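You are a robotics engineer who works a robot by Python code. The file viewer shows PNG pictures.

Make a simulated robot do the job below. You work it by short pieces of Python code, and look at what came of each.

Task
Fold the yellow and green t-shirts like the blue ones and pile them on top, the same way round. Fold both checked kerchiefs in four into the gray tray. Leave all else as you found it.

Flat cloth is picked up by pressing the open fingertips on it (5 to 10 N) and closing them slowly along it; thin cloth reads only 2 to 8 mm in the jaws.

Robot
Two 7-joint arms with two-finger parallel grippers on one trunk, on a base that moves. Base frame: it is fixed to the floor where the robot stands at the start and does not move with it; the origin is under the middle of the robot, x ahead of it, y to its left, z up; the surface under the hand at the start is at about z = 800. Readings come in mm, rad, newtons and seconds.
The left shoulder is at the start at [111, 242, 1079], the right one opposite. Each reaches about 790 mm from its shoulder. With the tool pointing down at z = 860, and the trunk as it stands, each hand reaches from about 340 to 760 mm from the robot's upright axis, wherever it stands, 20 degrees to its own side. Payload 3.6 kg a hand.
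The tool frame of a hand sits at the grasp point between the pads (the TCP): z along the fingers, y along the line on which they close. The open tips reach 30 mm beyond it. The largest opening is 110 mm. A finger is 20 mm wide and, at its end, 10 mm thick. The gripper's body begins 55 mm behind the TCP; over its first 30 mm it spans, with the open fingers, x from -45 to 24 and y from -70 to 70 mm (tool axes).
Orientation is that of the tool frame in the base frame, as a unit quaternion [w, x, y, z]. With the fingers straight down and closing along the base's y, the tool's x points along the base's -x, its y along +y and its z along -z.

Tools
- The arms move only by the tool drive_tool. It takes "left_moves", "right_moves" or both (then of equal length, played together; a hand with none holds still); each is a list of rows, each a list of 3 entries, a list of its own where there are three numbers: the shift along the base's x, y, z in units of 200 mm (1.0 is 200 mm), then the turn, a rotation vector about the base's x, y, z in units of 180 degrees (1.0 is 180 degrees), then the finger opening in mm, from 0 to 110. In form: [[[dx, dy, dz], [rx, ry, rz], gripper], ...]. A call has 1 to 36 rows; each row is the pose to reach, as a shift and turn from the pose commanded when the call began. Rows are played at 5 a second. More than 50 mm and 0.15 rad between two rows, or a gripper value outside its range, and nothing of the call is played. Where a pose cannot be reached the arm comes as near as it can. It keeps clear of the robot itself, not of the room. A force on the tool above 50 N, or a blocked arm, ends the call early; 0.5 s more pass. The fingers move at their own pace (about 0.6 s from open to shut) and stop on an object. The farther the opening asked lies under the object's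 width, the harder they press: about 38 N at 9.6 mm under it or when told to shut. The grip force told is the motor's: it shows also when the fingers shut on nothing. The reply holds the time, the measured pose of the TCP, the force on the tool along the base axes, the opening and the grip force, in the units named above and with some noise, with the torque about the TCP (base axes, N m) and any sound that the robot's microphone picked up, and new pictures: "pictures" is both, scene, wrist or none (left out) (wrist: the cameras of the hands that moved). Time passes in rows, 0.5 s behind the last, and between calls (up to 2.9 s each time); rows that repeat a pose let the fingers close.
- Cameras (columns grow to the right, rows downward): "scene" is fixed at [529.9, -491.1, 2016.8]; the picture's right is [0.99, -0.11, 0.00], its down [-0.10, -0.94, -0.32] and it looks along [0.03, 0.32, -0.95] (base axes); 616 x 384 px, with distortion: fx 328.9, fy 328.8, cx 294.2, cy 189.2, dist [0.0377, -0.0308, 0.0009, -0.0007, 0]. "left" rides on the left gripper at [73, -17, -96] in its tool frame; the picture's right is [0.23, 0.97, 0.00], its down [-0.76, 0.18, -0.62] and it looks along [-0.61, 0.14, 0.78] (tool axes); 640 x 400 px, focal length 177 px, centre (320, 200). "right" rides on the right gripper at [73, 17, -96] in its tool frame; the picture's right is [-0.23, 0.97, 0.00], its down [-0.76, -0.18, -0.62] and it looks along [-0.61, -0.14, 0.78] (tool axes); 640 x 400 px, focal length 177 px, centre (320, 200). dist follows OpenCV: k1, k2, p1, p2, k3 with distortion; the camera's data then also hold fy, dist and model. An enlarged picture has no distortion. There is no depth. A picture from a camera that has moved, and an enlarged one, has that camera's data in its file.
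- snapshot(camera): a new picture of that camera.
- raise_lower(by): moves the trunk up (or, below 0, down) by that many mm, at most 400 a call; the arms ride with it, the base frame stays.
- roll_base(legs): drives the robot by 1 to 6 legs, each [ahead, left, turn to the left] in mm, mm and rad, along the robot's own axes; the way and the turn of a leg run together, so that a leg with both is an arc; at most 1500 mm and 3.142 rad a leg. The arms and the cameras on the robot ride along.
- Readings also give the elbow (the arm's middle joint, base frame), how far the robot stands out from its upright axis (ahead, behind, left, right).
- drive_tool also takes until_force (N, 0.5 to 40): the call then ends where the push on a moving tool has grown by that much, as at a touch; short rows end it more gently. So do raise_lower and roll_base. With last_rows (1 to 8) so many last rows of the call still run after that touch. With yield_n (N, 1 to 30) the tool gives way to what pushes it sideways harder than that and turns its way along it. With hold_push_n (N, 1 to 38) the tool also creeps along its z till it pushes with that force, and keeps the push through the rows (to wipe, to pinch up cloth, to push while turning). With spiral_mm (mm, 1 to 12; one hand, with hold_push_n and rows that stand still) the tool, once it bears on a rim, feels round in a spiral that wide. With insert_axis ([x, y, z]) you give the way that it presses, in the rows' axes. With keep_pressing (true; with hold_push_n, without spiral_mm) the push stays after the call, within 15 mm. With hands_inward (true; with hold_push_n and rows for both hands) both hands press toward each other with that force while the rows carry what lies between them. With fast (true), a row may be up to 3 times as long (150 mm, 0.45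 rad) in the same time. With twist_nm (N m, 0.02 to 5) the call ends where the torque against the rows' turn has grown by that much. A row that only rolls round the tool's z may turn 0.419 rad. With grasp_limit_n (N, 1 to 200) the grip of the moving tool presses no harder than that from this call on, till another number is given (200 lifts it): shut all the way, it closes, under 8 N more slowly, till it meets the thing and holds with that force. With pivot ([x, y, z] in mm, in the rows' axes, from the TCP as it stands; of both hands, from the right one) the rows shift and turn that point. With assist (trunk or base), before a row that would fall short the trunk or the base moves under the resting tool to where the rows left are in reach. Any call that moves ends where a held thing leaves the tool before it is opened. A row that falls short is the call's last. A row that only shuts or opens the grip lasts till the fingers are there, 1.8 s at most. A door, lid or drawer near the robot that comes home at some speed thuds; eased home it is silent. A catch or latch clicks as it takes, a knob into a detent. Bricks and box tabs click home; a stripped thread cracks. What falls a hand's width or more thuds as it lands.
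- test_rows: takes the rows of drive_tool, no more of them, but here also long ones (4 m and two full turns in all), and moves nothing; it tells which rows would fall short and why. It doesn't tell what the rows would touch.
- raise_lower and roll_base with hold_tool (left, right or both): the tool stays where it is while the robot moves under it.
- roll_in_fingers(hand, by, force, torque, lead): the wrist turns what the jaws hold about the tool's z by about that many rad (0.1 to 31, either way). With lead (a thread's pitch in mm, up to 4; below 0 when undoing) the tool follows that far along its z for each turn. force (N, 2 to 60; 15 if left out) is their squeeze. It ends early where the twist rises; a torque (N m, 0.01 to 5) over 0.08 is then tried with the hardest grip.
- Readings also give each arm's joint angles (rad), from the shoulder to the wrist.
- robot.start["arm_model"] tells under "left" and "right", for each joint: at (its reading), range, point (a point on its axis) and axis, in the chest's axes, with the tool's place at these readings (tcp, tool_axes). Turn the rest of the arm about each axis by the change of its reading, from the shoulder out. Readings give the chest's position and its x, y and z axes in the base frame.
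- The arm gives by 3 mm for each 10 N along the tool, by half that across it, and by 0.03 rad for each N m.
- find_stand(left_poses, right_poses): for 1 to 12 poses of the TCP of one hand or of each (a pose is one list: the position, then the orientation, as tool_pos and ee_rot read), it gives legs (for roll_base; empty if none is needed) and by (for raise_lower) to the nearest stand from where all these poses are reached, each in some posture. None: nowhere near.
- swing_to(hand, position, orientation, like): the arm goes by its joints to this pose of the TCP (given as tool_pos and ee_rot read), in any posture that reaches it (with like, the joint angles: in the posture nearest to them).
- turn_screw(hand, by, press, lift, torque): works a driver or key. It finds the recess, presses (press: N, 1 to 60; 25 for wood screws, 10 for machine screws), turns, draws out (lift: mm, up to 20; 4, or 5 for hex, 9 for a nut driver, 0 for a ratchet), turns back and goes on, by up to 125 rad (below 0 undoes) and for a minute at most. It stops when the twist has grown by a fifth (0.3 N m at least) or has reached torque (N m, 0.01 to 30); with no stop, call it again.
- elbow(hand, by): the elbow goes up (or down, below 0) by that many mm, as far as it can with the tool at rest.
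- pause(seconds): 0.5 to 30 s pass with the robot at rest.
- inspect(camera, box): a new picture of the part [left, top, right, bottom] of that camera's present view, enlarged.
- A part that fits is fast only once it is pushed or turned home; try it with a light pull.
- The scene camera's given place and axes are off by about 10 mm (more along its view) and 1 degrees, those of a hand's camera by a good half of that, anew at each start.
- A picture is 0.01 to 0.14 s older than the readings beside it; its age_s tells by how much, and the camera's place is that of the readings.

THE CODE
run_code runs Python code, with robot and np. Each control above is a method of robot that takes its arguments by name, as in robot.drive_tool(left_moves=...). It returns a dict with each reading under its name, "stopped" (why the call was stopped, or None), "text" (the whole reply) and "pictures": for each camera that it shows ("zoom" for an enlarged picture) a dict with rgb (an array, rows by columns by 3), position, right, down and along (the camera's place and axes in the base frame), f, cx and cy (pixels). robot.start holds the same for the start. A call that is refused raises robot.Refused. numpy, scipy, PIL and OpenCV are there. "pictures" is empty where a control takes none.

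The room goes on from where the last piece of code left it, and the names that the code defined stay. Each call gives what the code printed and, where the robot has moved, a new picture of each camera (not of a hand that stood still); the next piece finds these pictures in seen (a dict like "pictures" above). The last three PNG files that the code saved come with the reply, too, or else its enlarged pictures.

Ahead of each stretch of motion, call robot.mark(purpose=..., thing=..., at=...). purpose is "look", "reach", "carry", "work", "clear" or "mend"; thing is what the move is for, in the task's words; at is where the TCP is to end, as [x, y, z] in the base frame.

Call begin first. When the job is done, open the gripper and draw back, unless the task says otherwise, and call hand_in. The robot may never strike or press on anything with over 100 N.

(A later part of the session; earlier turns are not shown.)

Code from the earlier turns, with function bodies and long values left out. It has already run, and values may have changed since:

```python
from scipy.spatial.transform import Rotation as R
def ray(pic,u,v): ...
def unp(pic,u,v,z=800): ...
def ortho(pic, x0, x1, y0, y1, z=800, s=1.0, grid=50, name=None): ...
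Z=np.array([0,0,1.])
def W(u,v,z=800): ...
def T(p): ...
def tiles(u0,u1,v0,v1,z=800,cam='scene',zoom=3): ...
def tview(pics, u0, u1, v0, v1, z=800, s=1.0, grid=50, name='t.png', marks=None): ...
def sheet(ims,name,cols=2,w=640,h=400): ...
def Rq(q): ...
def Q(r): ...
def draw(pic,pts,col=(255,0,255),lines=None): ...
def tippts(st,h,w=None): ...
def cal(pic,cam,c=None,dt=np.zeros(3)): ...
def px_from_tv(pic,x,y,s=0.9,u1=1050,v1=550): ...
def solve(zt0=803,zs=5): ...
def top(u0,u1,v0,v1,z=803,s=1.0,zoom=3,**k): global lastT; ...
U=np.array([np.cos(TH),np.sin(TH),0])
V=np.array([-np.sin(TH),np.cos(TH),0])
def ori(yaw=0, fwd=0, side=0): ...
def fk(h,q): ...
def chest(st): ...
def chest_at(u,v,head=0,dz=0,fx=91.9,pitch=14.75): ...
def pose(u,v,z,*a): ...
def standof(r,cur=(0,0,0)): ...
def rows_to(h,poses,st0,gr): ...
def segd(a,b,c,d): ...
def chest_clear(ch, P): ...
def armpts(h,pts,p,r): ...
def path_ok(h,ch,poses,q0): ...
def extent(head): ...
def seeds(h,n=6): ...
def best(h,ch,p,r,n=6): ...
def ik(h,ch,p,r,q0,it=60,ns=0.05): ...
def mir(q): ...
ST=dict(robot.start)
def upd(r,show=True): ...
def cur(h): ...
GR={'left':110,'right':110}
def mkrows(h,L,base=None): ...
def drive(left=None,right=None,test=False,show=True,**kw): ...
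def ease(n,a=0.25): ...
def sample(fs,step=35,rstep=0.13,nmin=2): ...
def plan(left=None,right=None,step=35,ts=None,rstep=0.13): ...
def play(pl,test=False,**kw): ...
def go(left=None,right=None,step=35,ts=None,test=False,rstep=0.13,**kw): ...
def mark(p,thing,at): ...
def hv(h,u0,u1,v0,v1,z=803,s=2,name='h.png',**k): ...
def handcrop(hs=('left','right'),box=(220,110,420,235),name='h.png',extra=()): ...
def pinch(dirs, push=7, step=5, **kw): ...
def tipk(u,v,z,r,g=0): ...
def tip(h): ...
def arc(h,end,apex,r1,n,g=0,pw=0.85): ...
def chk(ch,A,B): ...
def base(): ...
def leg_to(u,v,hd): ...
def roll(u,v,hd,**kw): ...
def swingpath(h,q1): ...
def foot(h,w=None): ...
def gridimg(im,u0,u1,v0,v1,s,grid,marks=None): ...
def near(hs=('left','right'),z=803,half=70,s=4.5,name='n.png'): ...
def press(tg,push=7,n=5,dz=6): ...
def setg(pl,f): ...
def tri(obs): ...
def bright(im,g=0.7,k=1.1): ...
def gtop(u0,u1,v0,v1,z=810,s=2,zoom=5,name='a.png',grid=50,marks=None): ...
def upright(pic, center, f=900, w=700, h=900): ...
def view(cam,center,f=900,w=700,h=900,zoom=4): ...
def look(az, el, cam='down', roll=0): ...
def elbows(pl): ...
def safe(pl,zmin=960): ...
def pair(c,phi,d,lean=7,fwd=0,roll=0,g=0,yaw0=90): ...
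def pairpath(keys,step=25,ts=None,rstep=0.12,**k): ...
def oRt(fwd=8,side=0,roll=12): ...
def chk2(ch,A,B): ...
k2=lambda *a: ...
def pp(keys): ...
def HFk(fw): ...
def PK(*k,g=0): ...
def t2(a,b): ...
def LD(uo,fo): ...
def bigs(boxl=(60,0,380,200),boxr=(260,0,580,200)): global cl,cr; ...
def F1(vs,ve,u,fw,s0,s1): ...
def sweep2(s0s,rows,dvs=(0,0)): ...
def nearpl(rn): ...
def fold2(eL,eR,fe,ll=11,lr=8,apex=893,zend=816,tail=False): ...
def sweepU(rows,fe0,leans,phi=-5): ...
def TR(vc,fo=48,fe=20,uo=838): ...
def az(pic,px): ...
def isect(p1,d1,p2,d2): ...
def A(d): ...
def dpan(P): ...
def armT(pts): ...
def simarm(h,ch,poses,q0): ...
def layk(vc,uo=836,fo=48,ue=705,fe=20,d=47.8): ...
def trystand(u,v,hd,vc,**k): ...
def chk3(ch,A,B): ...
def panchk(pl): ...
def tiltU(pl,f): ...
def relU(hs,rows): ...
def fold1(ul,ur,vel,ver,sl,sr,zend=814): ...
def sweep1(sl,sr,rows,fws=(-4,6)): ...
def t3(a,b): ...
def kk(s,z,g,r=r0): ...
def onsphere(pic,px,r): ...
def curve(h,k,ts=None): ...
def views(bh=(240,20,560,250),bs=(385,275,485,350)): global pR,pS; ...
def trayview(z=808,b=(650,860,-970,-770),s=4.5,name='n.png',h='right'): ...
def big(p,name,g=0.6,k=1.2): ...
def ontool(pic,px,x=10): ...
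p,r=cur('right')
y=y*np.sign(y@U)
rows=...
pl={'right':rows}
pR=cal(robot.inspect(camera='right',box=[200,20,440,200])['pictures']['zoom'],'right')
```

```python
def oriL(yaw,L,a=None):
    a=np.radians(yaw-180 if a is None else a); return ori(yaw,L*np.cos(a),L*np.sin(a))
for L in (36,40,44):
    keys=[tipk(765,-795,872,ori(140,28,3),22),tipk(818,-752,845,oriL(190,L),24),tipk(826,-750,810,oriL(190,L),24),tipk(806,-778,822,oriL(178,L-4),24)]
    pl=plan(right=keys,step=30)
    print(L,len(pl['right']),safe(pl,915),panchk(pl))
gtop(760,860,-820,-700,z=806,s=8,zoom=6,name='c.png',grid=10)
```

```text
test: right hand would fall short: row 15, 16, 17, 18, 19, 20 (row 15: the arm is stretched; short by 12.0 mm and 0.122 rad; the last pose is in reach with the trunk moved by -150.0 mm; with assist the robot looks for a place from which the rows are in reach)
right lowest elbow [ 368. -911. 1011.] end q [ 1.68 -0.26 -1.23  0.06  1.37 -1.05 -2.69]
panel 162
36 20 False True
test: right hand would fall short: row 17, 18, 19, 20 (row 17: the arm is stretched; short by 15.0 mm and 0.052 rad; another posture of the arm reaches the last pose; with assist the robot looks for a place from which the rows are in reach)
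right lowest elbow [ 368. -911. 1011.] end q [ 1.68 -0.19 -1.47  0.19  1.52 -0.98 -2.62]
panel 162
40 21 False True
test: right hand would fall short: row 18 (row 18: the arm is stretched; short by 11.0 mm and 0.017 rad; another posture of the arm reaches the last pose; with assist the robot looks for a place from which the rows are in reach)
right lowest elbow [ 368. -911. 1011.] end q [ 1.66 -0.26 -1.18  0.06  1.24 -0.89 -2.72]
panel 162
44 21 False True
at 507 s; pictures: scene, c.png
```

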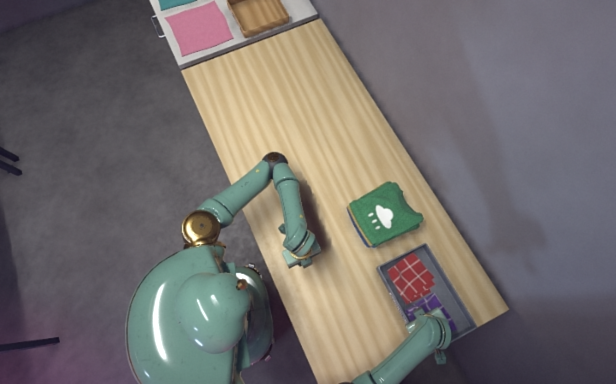

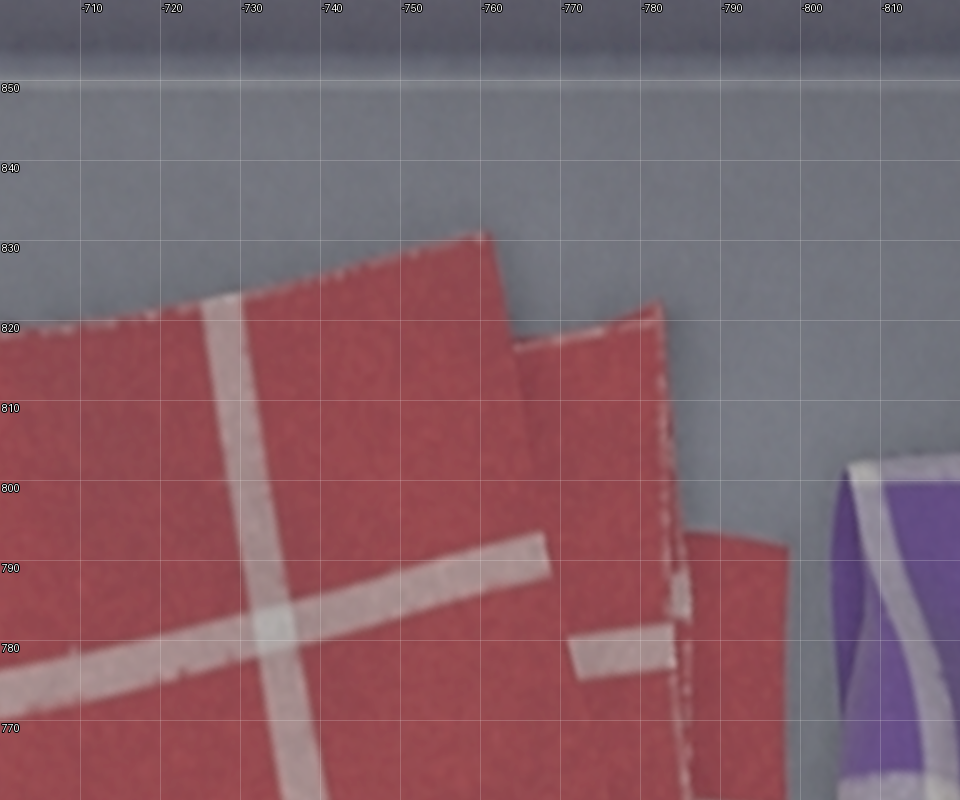

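```python
picA=cal(robot.inspect(camera='right',box=[235,160,315,210])['pictures']['zoom'],'right')
L=49
keys=[tipk(760,-798,872,ori(140,31,3),22),tipk(812,-754,845,oriL(190,L),26)]
pl=plan(right=keys+[tipk(827,-750,810,oriL(190,L),26),tipk(806,-778,822,oriL(178,L-4),26)],step=30)
ok=safe(pl,915) and panchk(pl); print(ok)
if ok:
    pl=plan(right=keys,step=30)
    mark('mend','red kerchief',pl['right'][-1][0])
    play(pl)
    picB=cal(robot.inspect(camera='right',box=[230,0,470,180])['pictures']['zoom'],'right'); big(picA,'a.png',0.6,1.2); big(picB,'b.png',0.6,1.2)
    trayview(z=806,b=(740,870,-830,-700),s=7)
```

```text
test: every row is in reach
right lowest elbow [ 375. -861.  989.] end q [ 1.49  0.03 -1.15  0.73  0.93 -1.03 -2.29]
panel 161
True
l [ 429.7 -524.8  919.4] F [0.  0.1 0. ] open 19.5 g 0.0 q [ 1.53  0.7  -1.15  2.35  2.26 -2.14  1.  ]
r [ 790.2 -758.5  864.3] F [-0.1 -0.2  0.1] open 26.0 g 0.0 q [ 1.49  0.06 -1.09  0.78  1.03 -0.94 -2.58]
["right joints allow a turn about the tool's z of: [6.109, -0.524]", 'stops so far: 2']
a.png (400, 640, 3)
b.png (400, 640, 3)
at 511 s; pictures: scene, right, a.png, b.png, n.png
```

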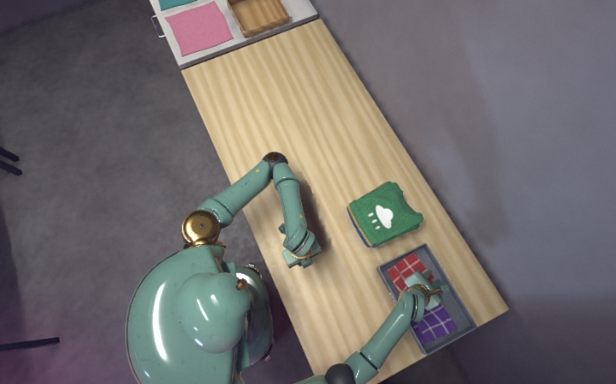

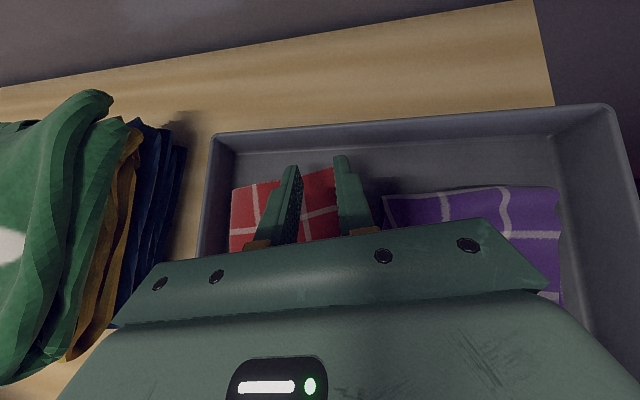

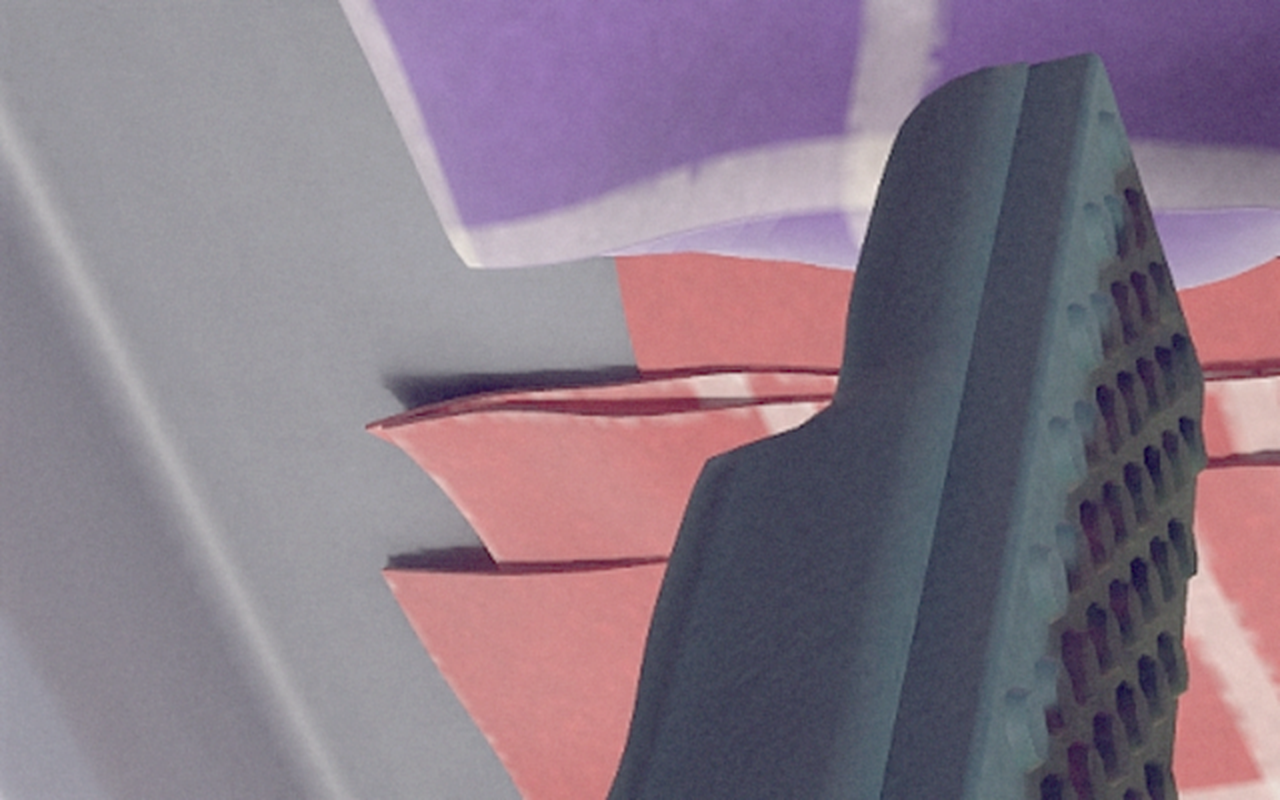

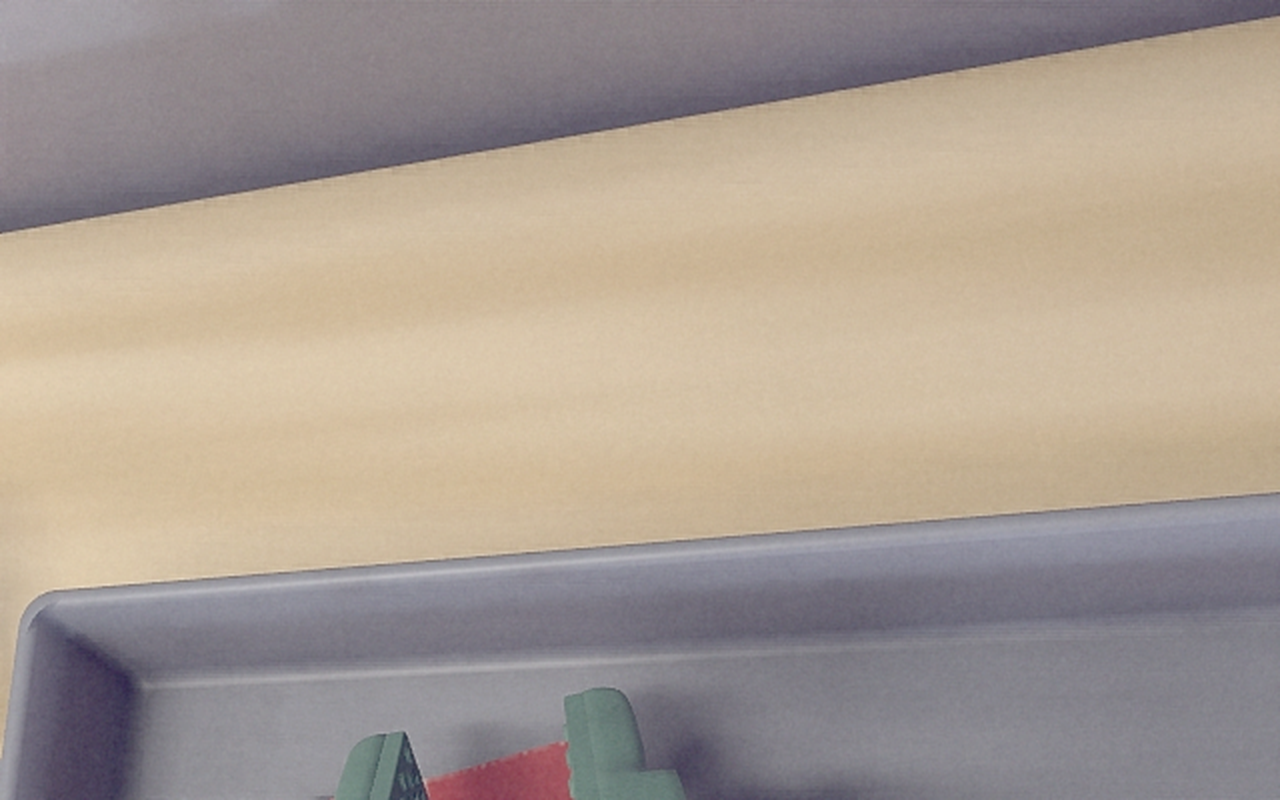

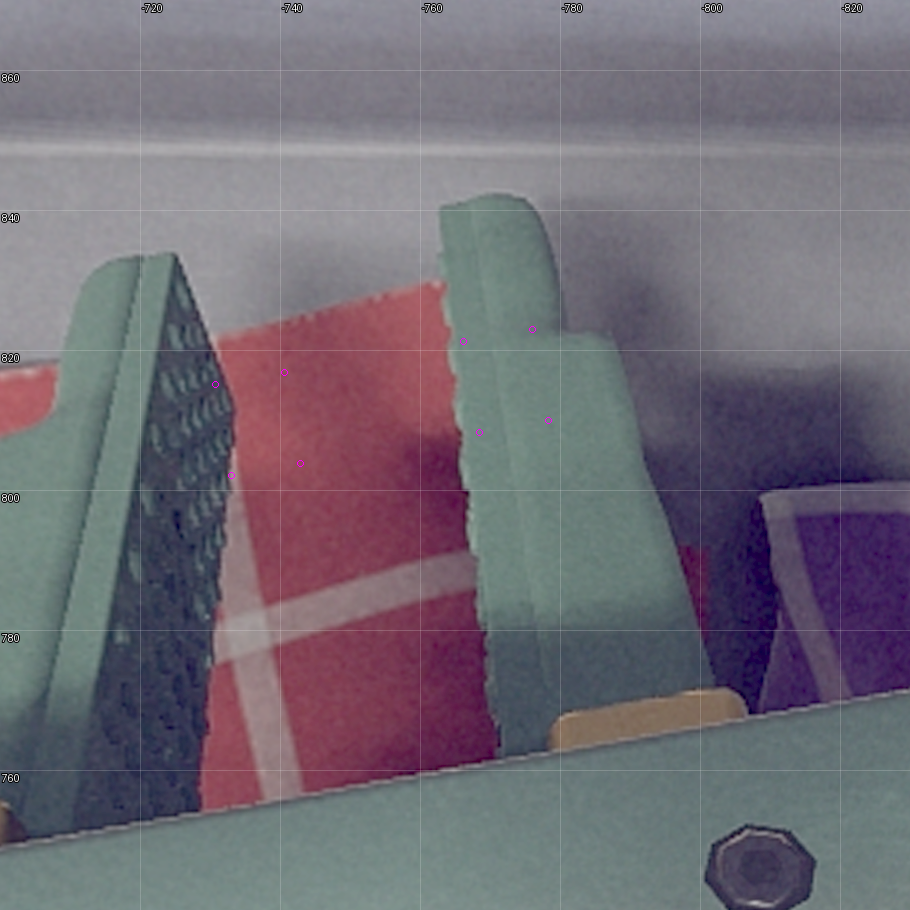

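```python
rr=ori(190,49*np.cos(np.radians(10)),49*np.sin(np.radians(10))-1.0)
y=rr.apply([0,1,0]); print('closing line',(y@U,y@V,y[2]))
rows=[tipk(821,-755,834,rr,26),tipk(827.5,-755.5,822,rr,26),tipk(828,-755.5,817,rr,26)]
mark('mend','red kerchief',tipk(828,-755.5,811,rr)[0])
drive(right=rows,show=False)
trayview(z=806,b=(740,870,-830,-700),s=7,name='a.png')
print(np.round(foot('right'),1))
```

```text
closing line (np.float64(0.16683782630236738), np.float64(-0.9858674708485002), np.float64(0.015181226481508103))
[[ 818.5 -744.   808.9]
 [ 816.8 -734.2  808.8]
 [ 831.4 -741.6  824. ]
 [ 829.7 -731.8  823.9]
 [ 823.  -769.7  809.2]
 [ 824.8 -779.5  809.3]
 [ 835.9 -767.2  824.2]
 [ 837.7 -777.1  824.3]]
at 512 s; pictures: scene, right, a.png
```

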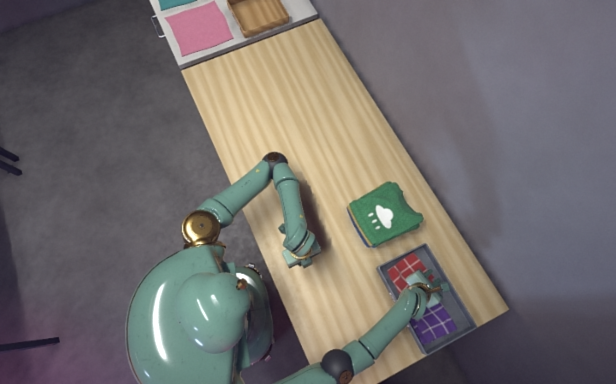

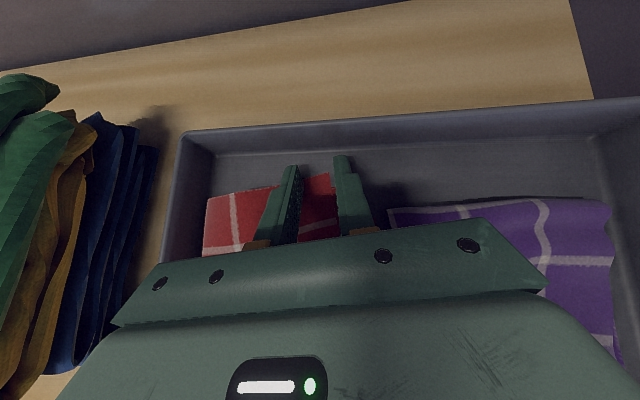

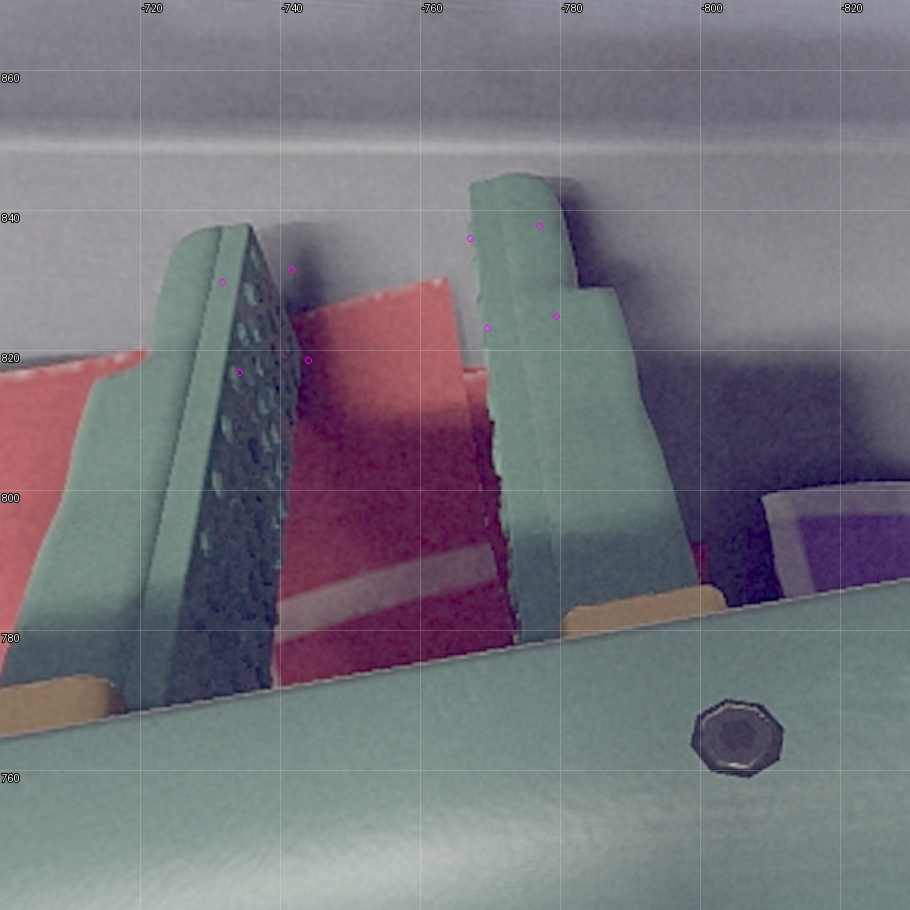

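```python
rows=[tipk(829.3,-755.3,z,rr,26) for z in np.arange(815,804.5,-1.0)]
r_=drive(right=rows,until_force=2.5); print(r_['stopped'],tip('right'),ST['right_ft_force'])
trayview(z=806,b=(740,870,-830,-700),s=7,name='a.png')
```

```text
STOPPED: stopped in row 8 (right hand): the force on the tool changed by as much as was asked; the commanded pose now lies on the row's line, as far along as the tool got
l [ 429.8 -525.4  919.7] F [0.  0.1 0.2] open 19.5 g 0.1 q [ 1.54  0.69 -1.15  2.35  2.26 -2.14  1.  ]
r [ 807.3 -758.2  831.1] F [0.5 0.3 2.5] open 26.0 g 0.0 q [ 1.52 -0.11 -1.08  0.39  1.07 -0.73 -2.85]
["right joints allow a turn about the tool's z of: [6.109, -0.175]", 'stops so far: 2', "stopped in row 8 (right hand): the force on the tool changed by as much as was asked; the commanded pose now lies on the row's line, as far along as the tool got"]
stopped in row 8 (right hand): the force on the tool changed by as much as was asked; the commanded pose now lies on the row's line, as far along as the tool got [ 829.64  -754.831  811.318] [0.4, 0.5, 2.5]
at 514 s; pictures: scene, right, a.png
```

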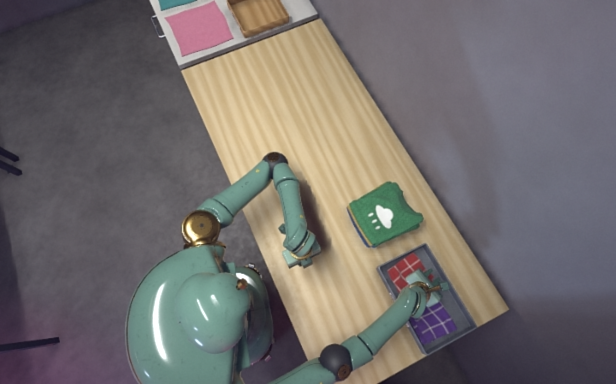

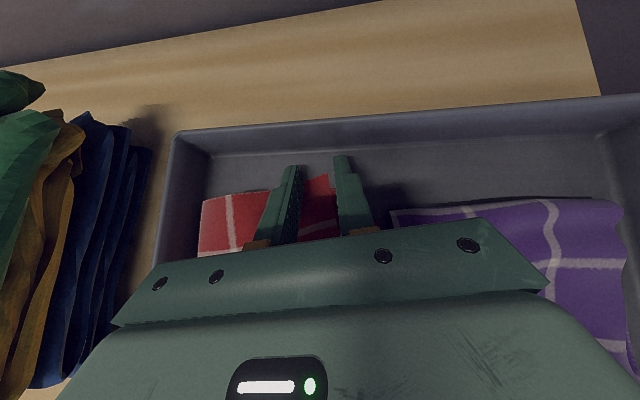

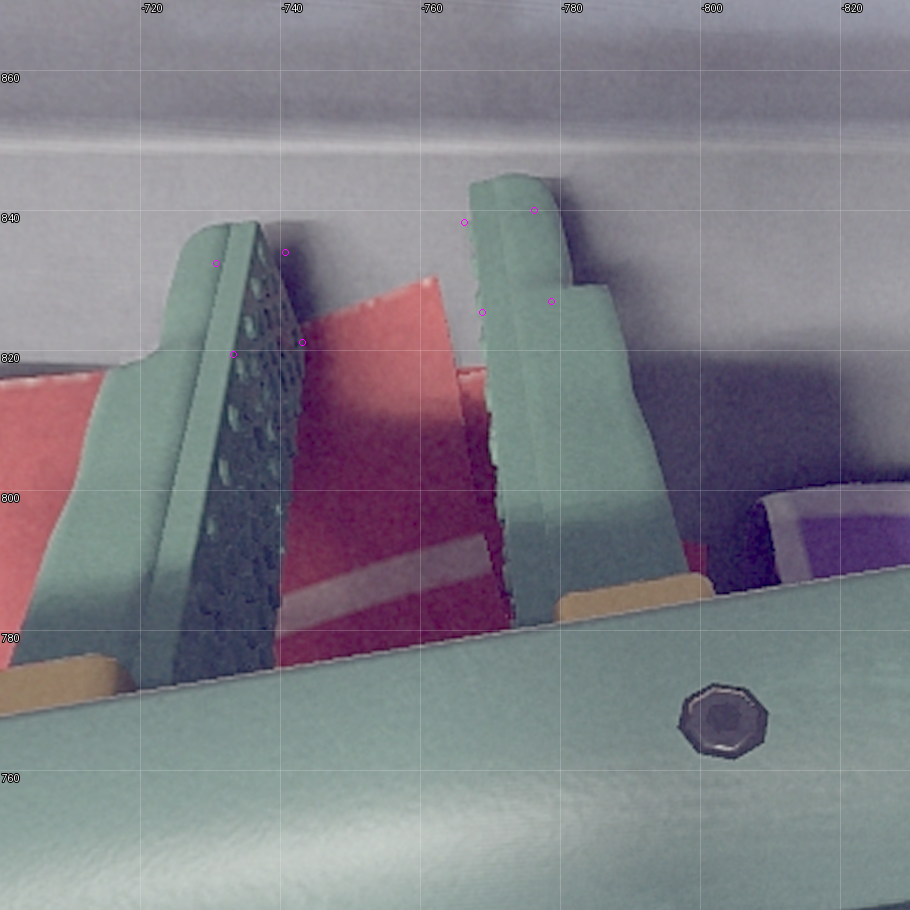

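```python
y=rr.apply([0,1,0]); y=y*np.sign(y@V); y[2]=0
mv=[[list(map(float,(y*(26-max(g,3))/2-Z*0.3)/200)),[0,0,0],g] for g in (22,18,14,10,6,0,0,0)]
upd(robot.drive_tool(right_moves=mv),True); GR['right']=0
print(tip('right'))
trayview(z=806,b=(740,870,-830,-700),s=7,name='a.png')
```

```text
l [ 429.8 -525.3  919.7] F [0.2 0.  0.2] open 19.5 g 0.0 q [ 1.54  0.69 -1.15  2.35  2.26 -2.14  1.  ]
r [ 805.5 -746.9  831. ] F [-0.1 -0.6  3.1] open 0.0 g 29.6 q [ 1.51 -0.11 -1.1   0.43  1.04 -0.74 -2.79]
["right joints allow a turn about the tool's z of: [6.109, -0.175]", 'stops so far: 2']
[ 827.802 -743.581  811.209]
at 516 s; pictures: scene, right, a.png
```

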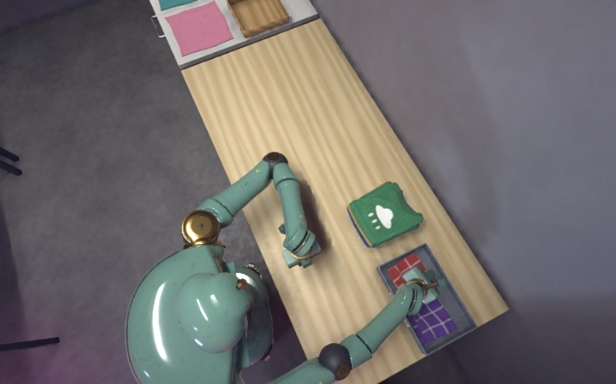

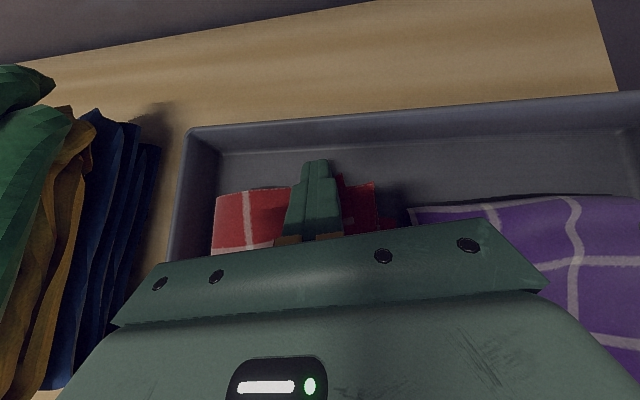

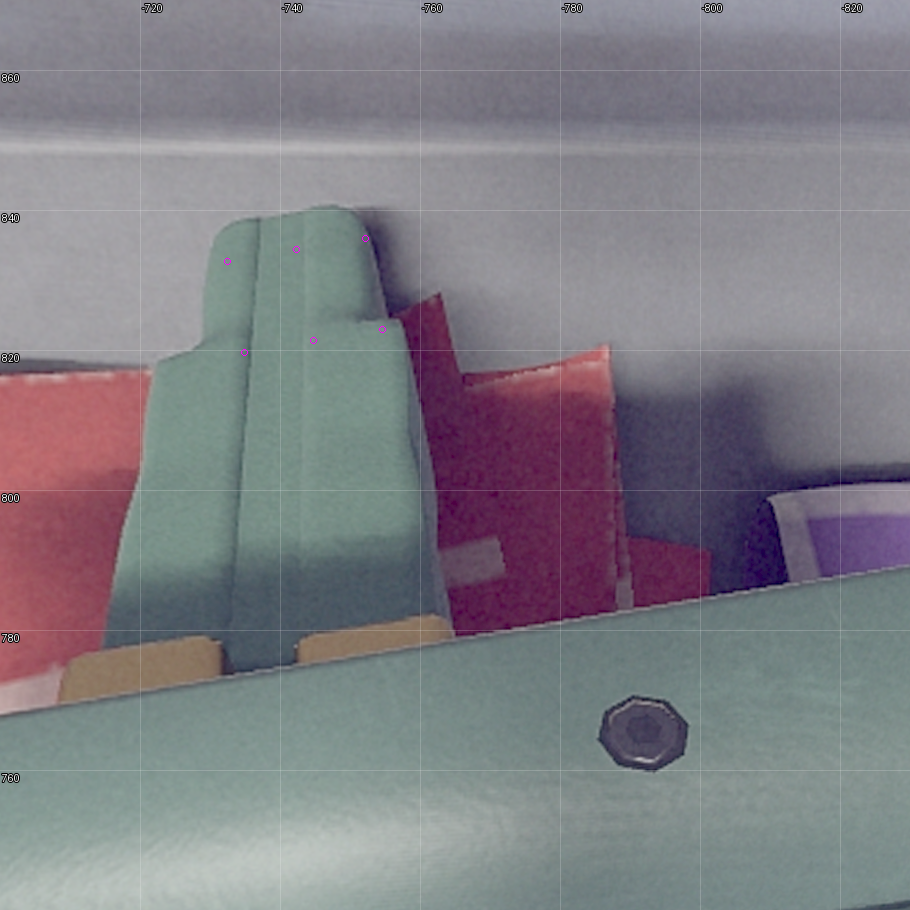

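```python
p0,r0=cur('right')
cp=p0+r0.apply([-10,0,30]); print('contact',T(cp))
def slide(path):
    # path: (du,dv,dz,dyaw) of the contact edge, from the commanded pose
    p,r=cur('right'); piv=r.apply([-10,0,30])
    mv=[[list(map(float,(U*a+V*b+Z*c)/200)),[0,0,d/180],0] for a,b,c,d in path]
    return upd(robot.drive_tool(right_moves=mv,pivot=[float(x) for x in piv]),True)
mark('mend','red kerchief',p0-V*20)
slide([(-0.5,-4,0,-1),(-1,-9,0,-3),(-1.3,-14,0,-5),(-1.5,-18,0,-6.5),(-1.5,-20,0,-7)])
print(tip('right'))
trayview(z=806,b=(740,870,-830,-700),s=7,name='a.png')
gtop(630,900,-990,-620,z=808,s=3,zoom=6,name='c.png',grid=20)
```

```text
contact [ 821.318 -744.813  803.696]
l [ 430.2 -525.3  919.6] F [0.1 0.1 0. ] open 19.5 g 0.1 q [ 1.54  0.69 -1.15  2.35  2.26 -2.14  1.  ]
r [ 804.2 -765.5  831. ] F [-0.1  0.1  0.6] open 0.0 g 29.6 q [ 1.5  -0.07 -1.13  0.51  0.91 -0.8  -2.52]
["right joints allow a turn about the tool's z of: [6.109, -0.524]", 'stops so far: 2']
[ 826.76  -764.784  811.225]
at 517 s; pictures: scene, right, a.png, c.png
```

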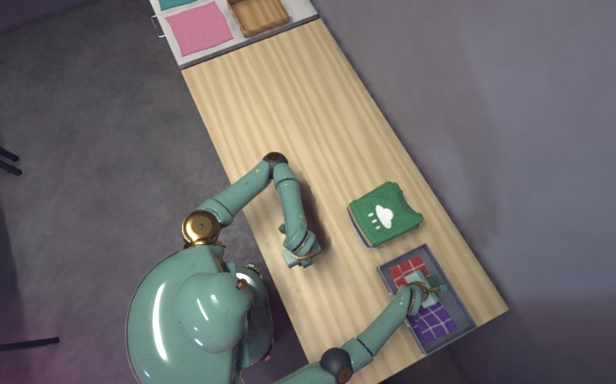

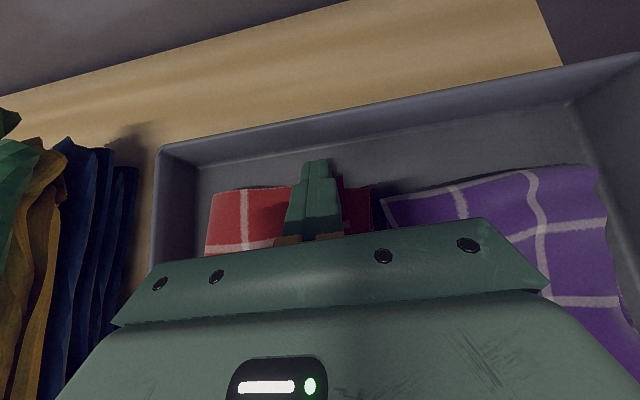

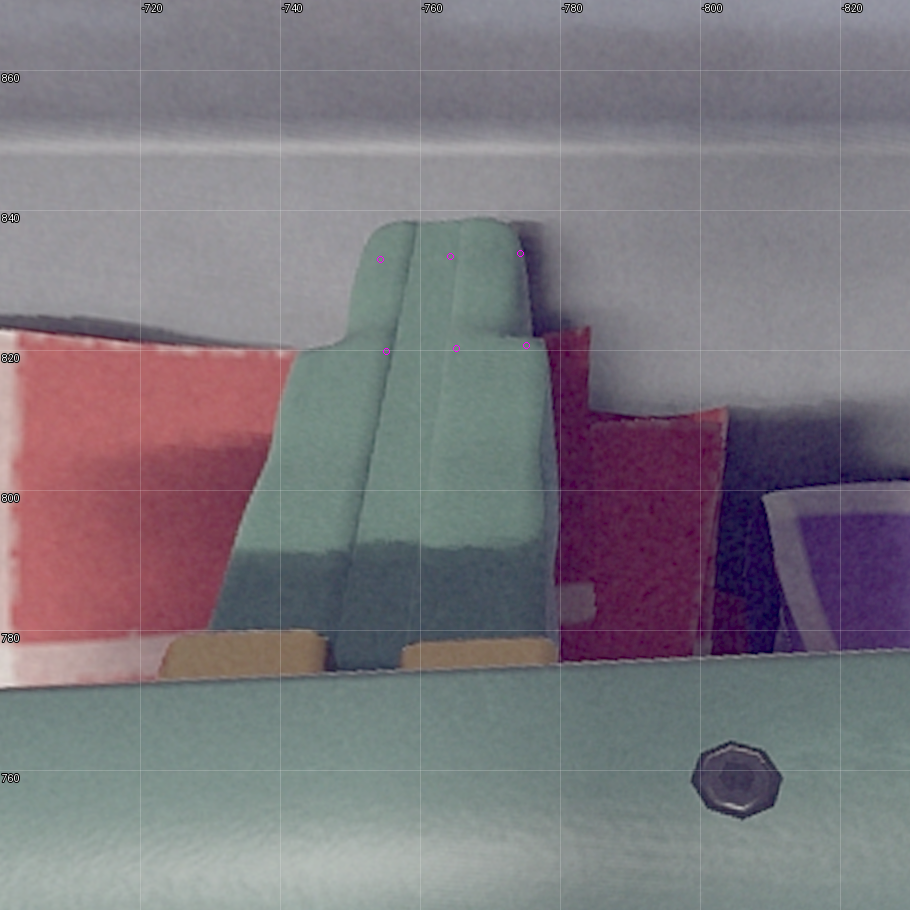

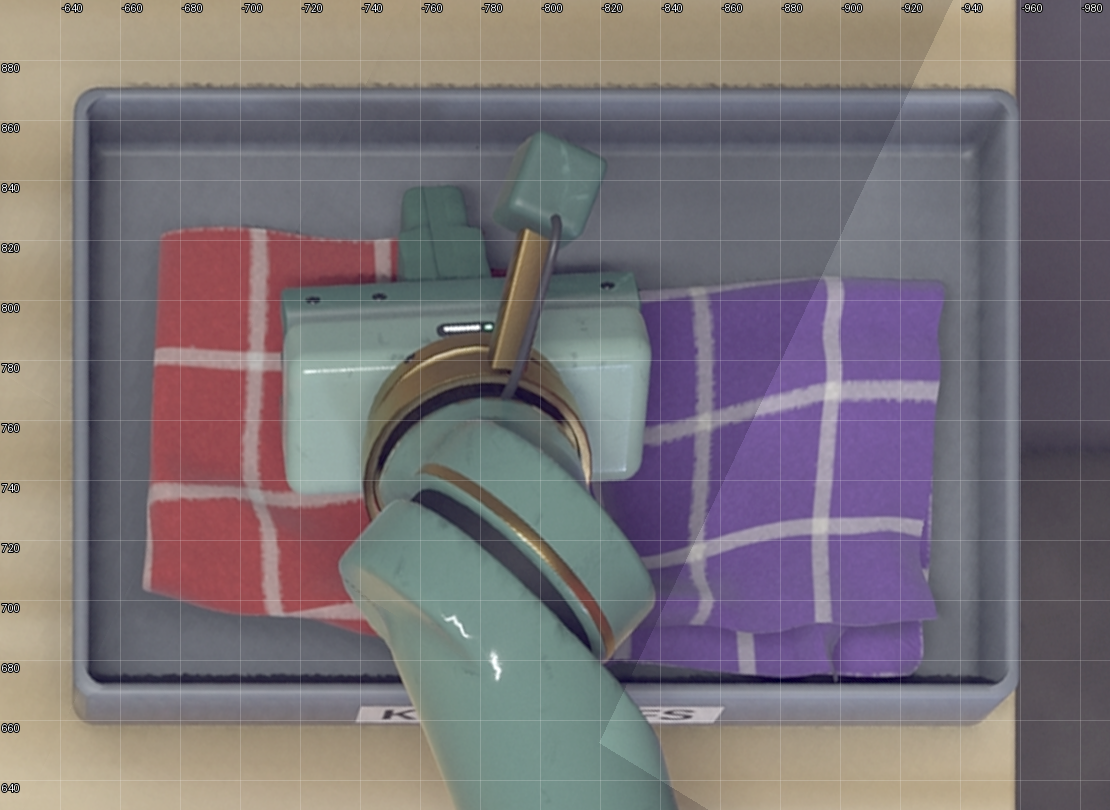

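```python
pR=cal(robot.inspect(camera='right',box=[330,170,420,226])['pictures']['zoom'],'right'); big(pR,'h.png',0.4,1.5)
pS=cal(robot.inspect(camera='scene',box=[380,245,460,335])['pictures']['zoom'],'scene'); big(pS,'s.png',0.6,1.2)
```

```text
h.png (400, 640, 3)
s.png (385, 616, 3)
at 517 s; pictures: h.png, s.png
```

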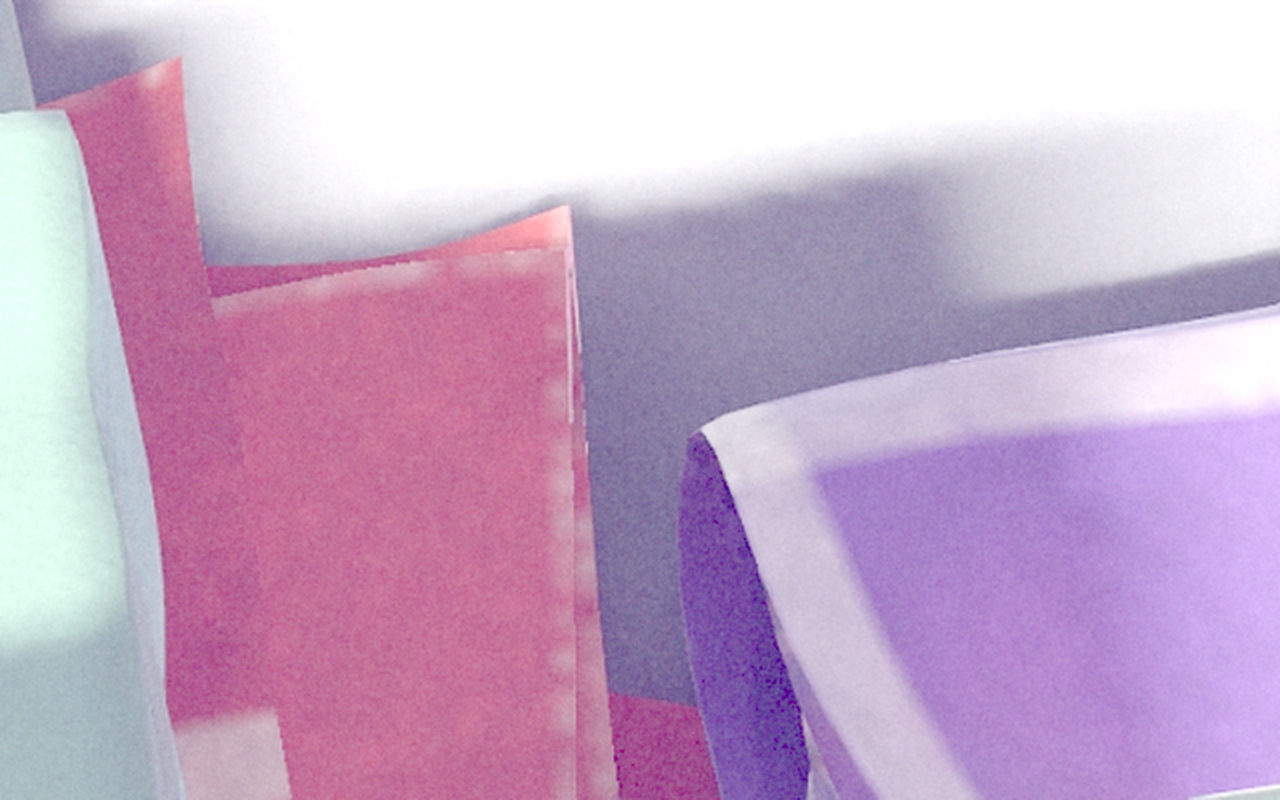

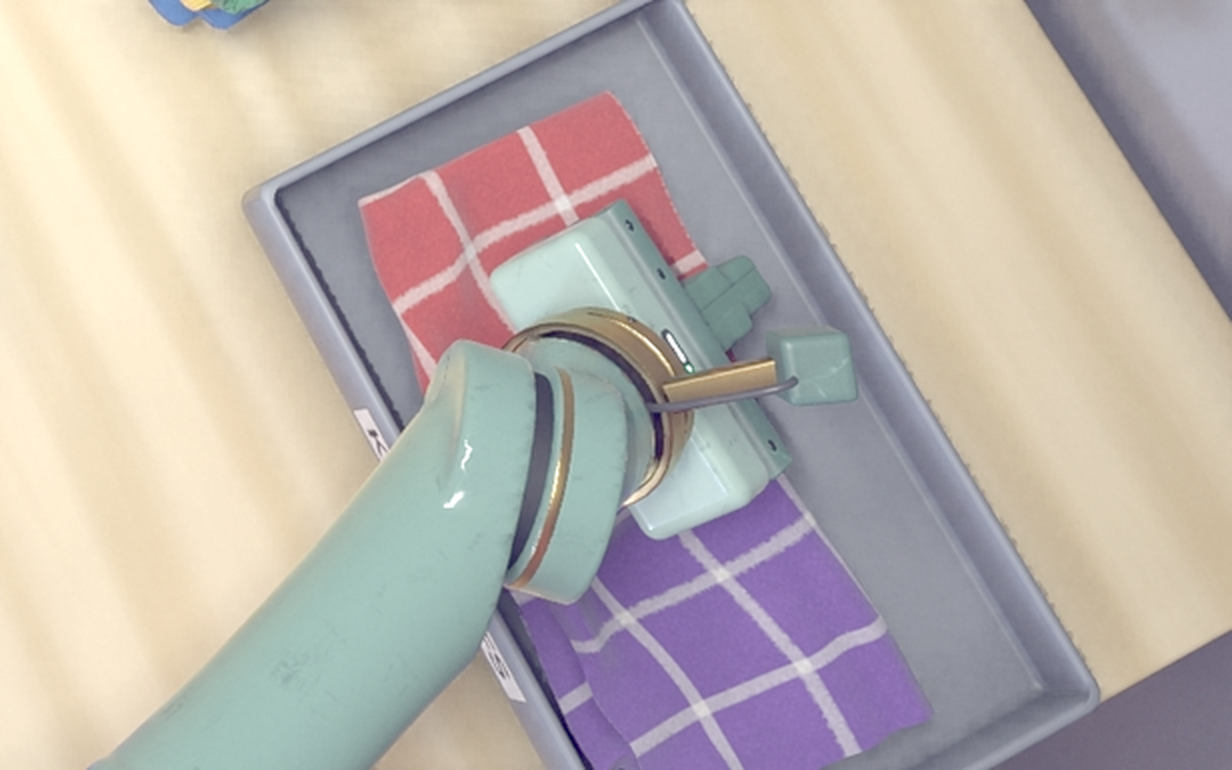

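```python
print([k for k in ST if 'right' in k]); print(ST.get('right_moment'))
mark('mend','red kerchief',cur('right')[0]+V*22)
r_=slide([(0,3,-0.4,1),(0.4,9,-0.4,3),(0.8,15,-0.4,5),(1.3,20,-0.3,7),(1.5,23,-0.2,8)])
print(tip('right'),r_['right_moment'],r_['right_ft_force'])
trayview(z=806,b=(740,870,-830,-700),s=7,name='a.png')
gtop(630,900,-990,-620,z=808,s=3,zoom=6,name='c.png',grid=20)
```

```text
['right_tool_pos', 'right_ee_rot', 'right_ft_force', 'right_moment', 'right_opening', 'right_grip_force', 'right_joint angles', 'right_elbow', "right joints allow a turn about the tool's z of", 'right_mean force', 'stopped in row 8 (right hand)']
[-0.01, -0.02, 0.01]
l [ 429.9 -525.3  919.6] F [-0.  -0.1 -0.1] open 19.5 g 0.1 q [ 1.54  0.69 -1.15  2.35  2.26 -2.14  1.  ]
r [ 805.6 -744.1  830.7] F [ 0.2 -0.7  2.7] open 0.0 g 29.8 q [ 1.51 -0.12 -1.08  0.42  1.05 -0.74 -2.83]
["right joints allow a turn about the tool's z of: [6.109, -0.175]", 'stops so far: 2']
[ 827.937 -740.348  811.003] [0.01, -0.03, 0.02] [0.4, -0.6, 2.7]
at 518 s; pictures: scene, right, a.png, c.png
```

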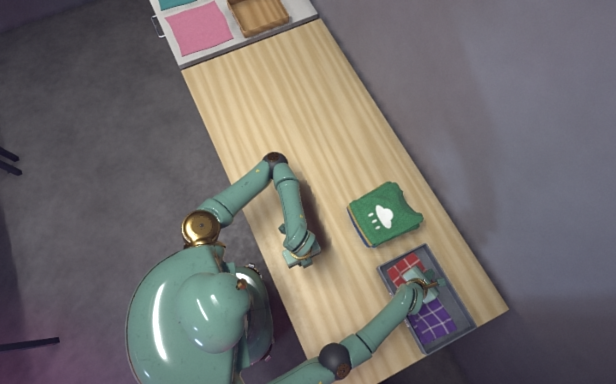

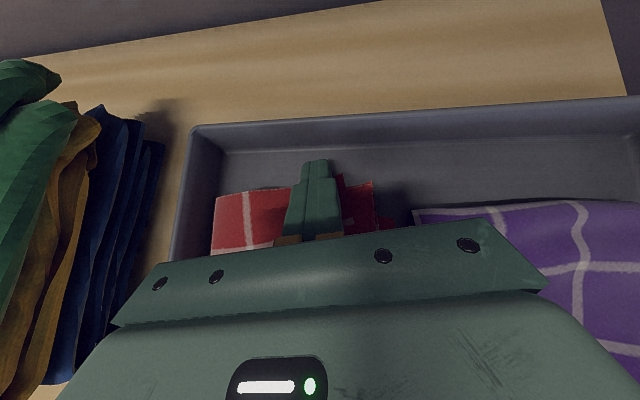

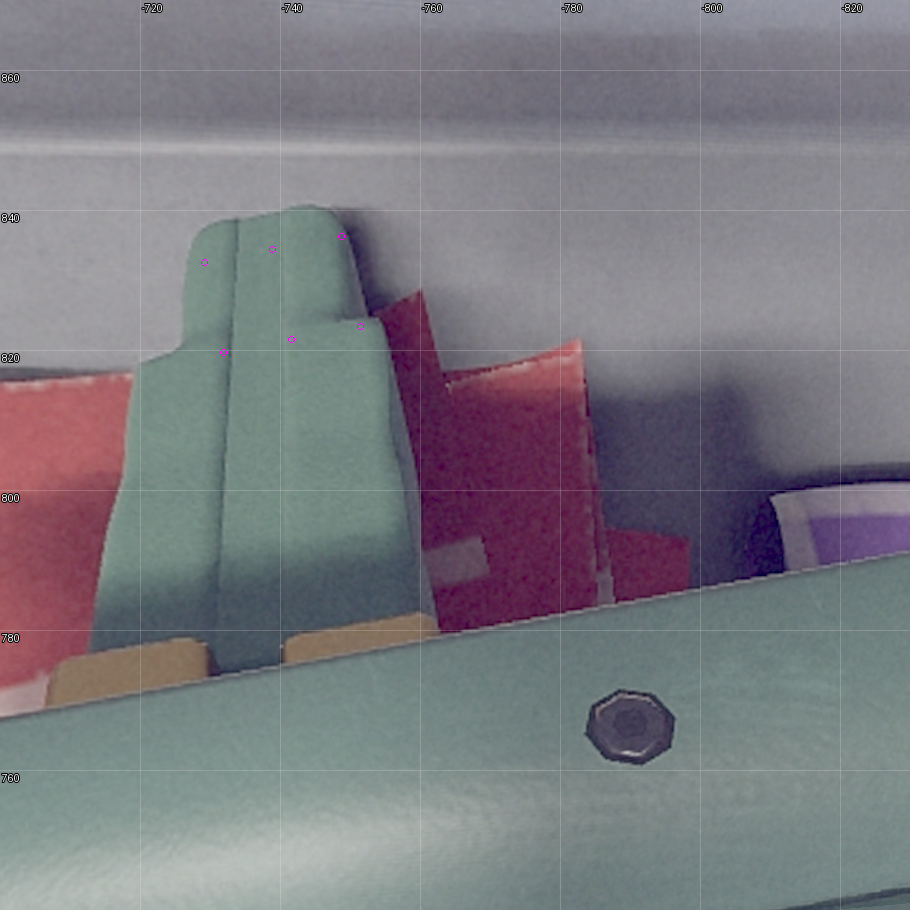

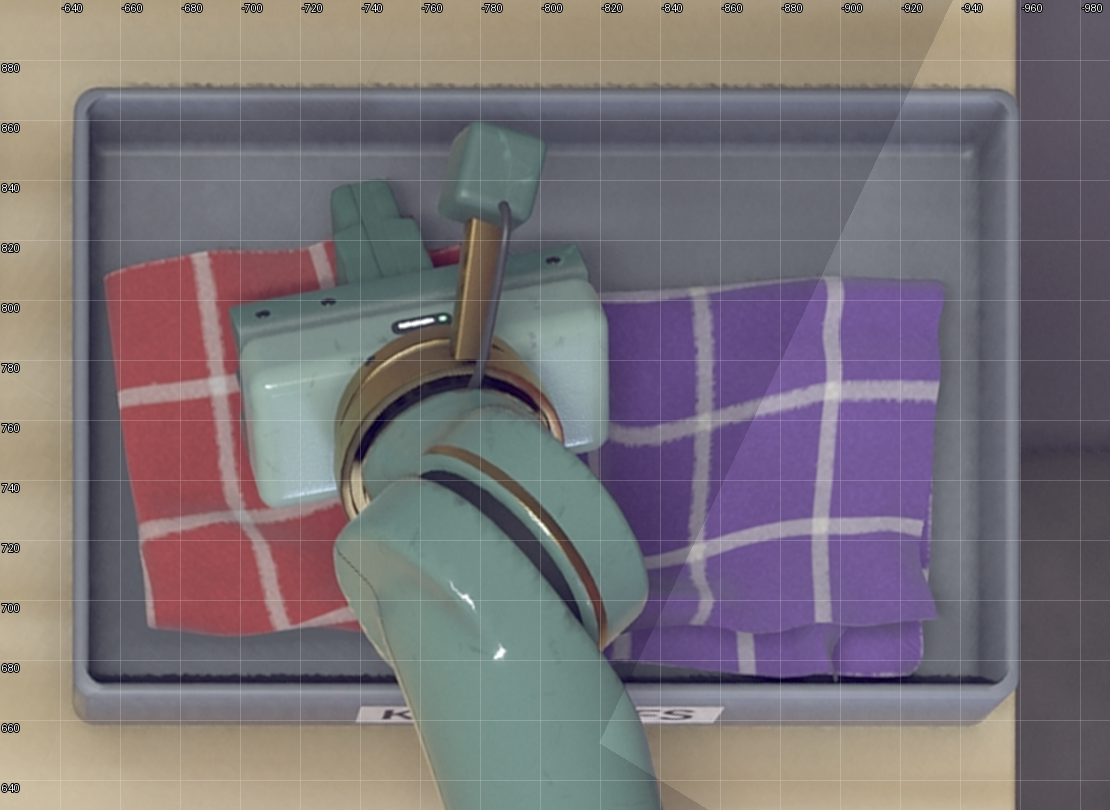

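```python
a_=np.radians(-19.5); dL=U*np.cos(a_)+V*np.sin(a_)
rG=R.from_rotvec(dL*np.radians(1.1))*oriL(160.5,49)
c=(805.2,-767.5)
rows=[tipk(827,-741,817,oriL(190,49),6),tipk(822,-747,825,oriL(184,49),24),tipk(816,-755,829,oriL(176,49),42),tipk(810,-763,828,oriL(168,49),56),tipk(806,-767,823,oriL(162,49),60),tipk(*c,818,rG,60),tipk(*c,816.5,rG,60)]
pl={'right':rows+[tipk(*c,809,rG,60)]}; ok=safe(pl,915) and panchk(pl); print(ok)
if ok:
    mark('mend','red kerchief',tipk(*c,811,rG)[0])
    drive(right=rows)
    trayview(z=806,b=(740,870,-830,-700),s=7,name='a.png')
    print(np.round(foot('right'),1))
```

```text
test: every row is in reach
right lowest elbow [ 378. -815.  984.] end q [ 1.47 -0.12 -1.18  0.61  0.63 -1.11 -1.8 ]
panel 235
True
l [ 430.  -525.3  919.7] F [0.  0.1 0.4] open 19.5 g 0.1 q [ 1.54  0.69 -1.15  2.35  2.26 -2.14  1.  ]
r [ 783.6 -760.4  835.6] F [0.2 0.2 0. ] open 60.0 g 0.2 q [ 1.47 -0.11 -1.15  0.64  0.62 -1.15 -1.81]
["right joints allow a turn about the tool's z of: [5.236, -1.222]", 'stops so far: 2']
[[ 808.8 -737.1  808.8]
 [ 812.2 -727.7  808.9]
 [ 821.2 -741.7  823.8]
 [ 824.5 -732.3  824. ]
 [ 788.8 -793.6  807.8]
 [ 785.5 -803.1  807.7]
 [ 801.2 -798.3  822.9]
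 [ 797.8 -807.7  822.7]]
at 520 s; pictures: scene, right, a.png
```

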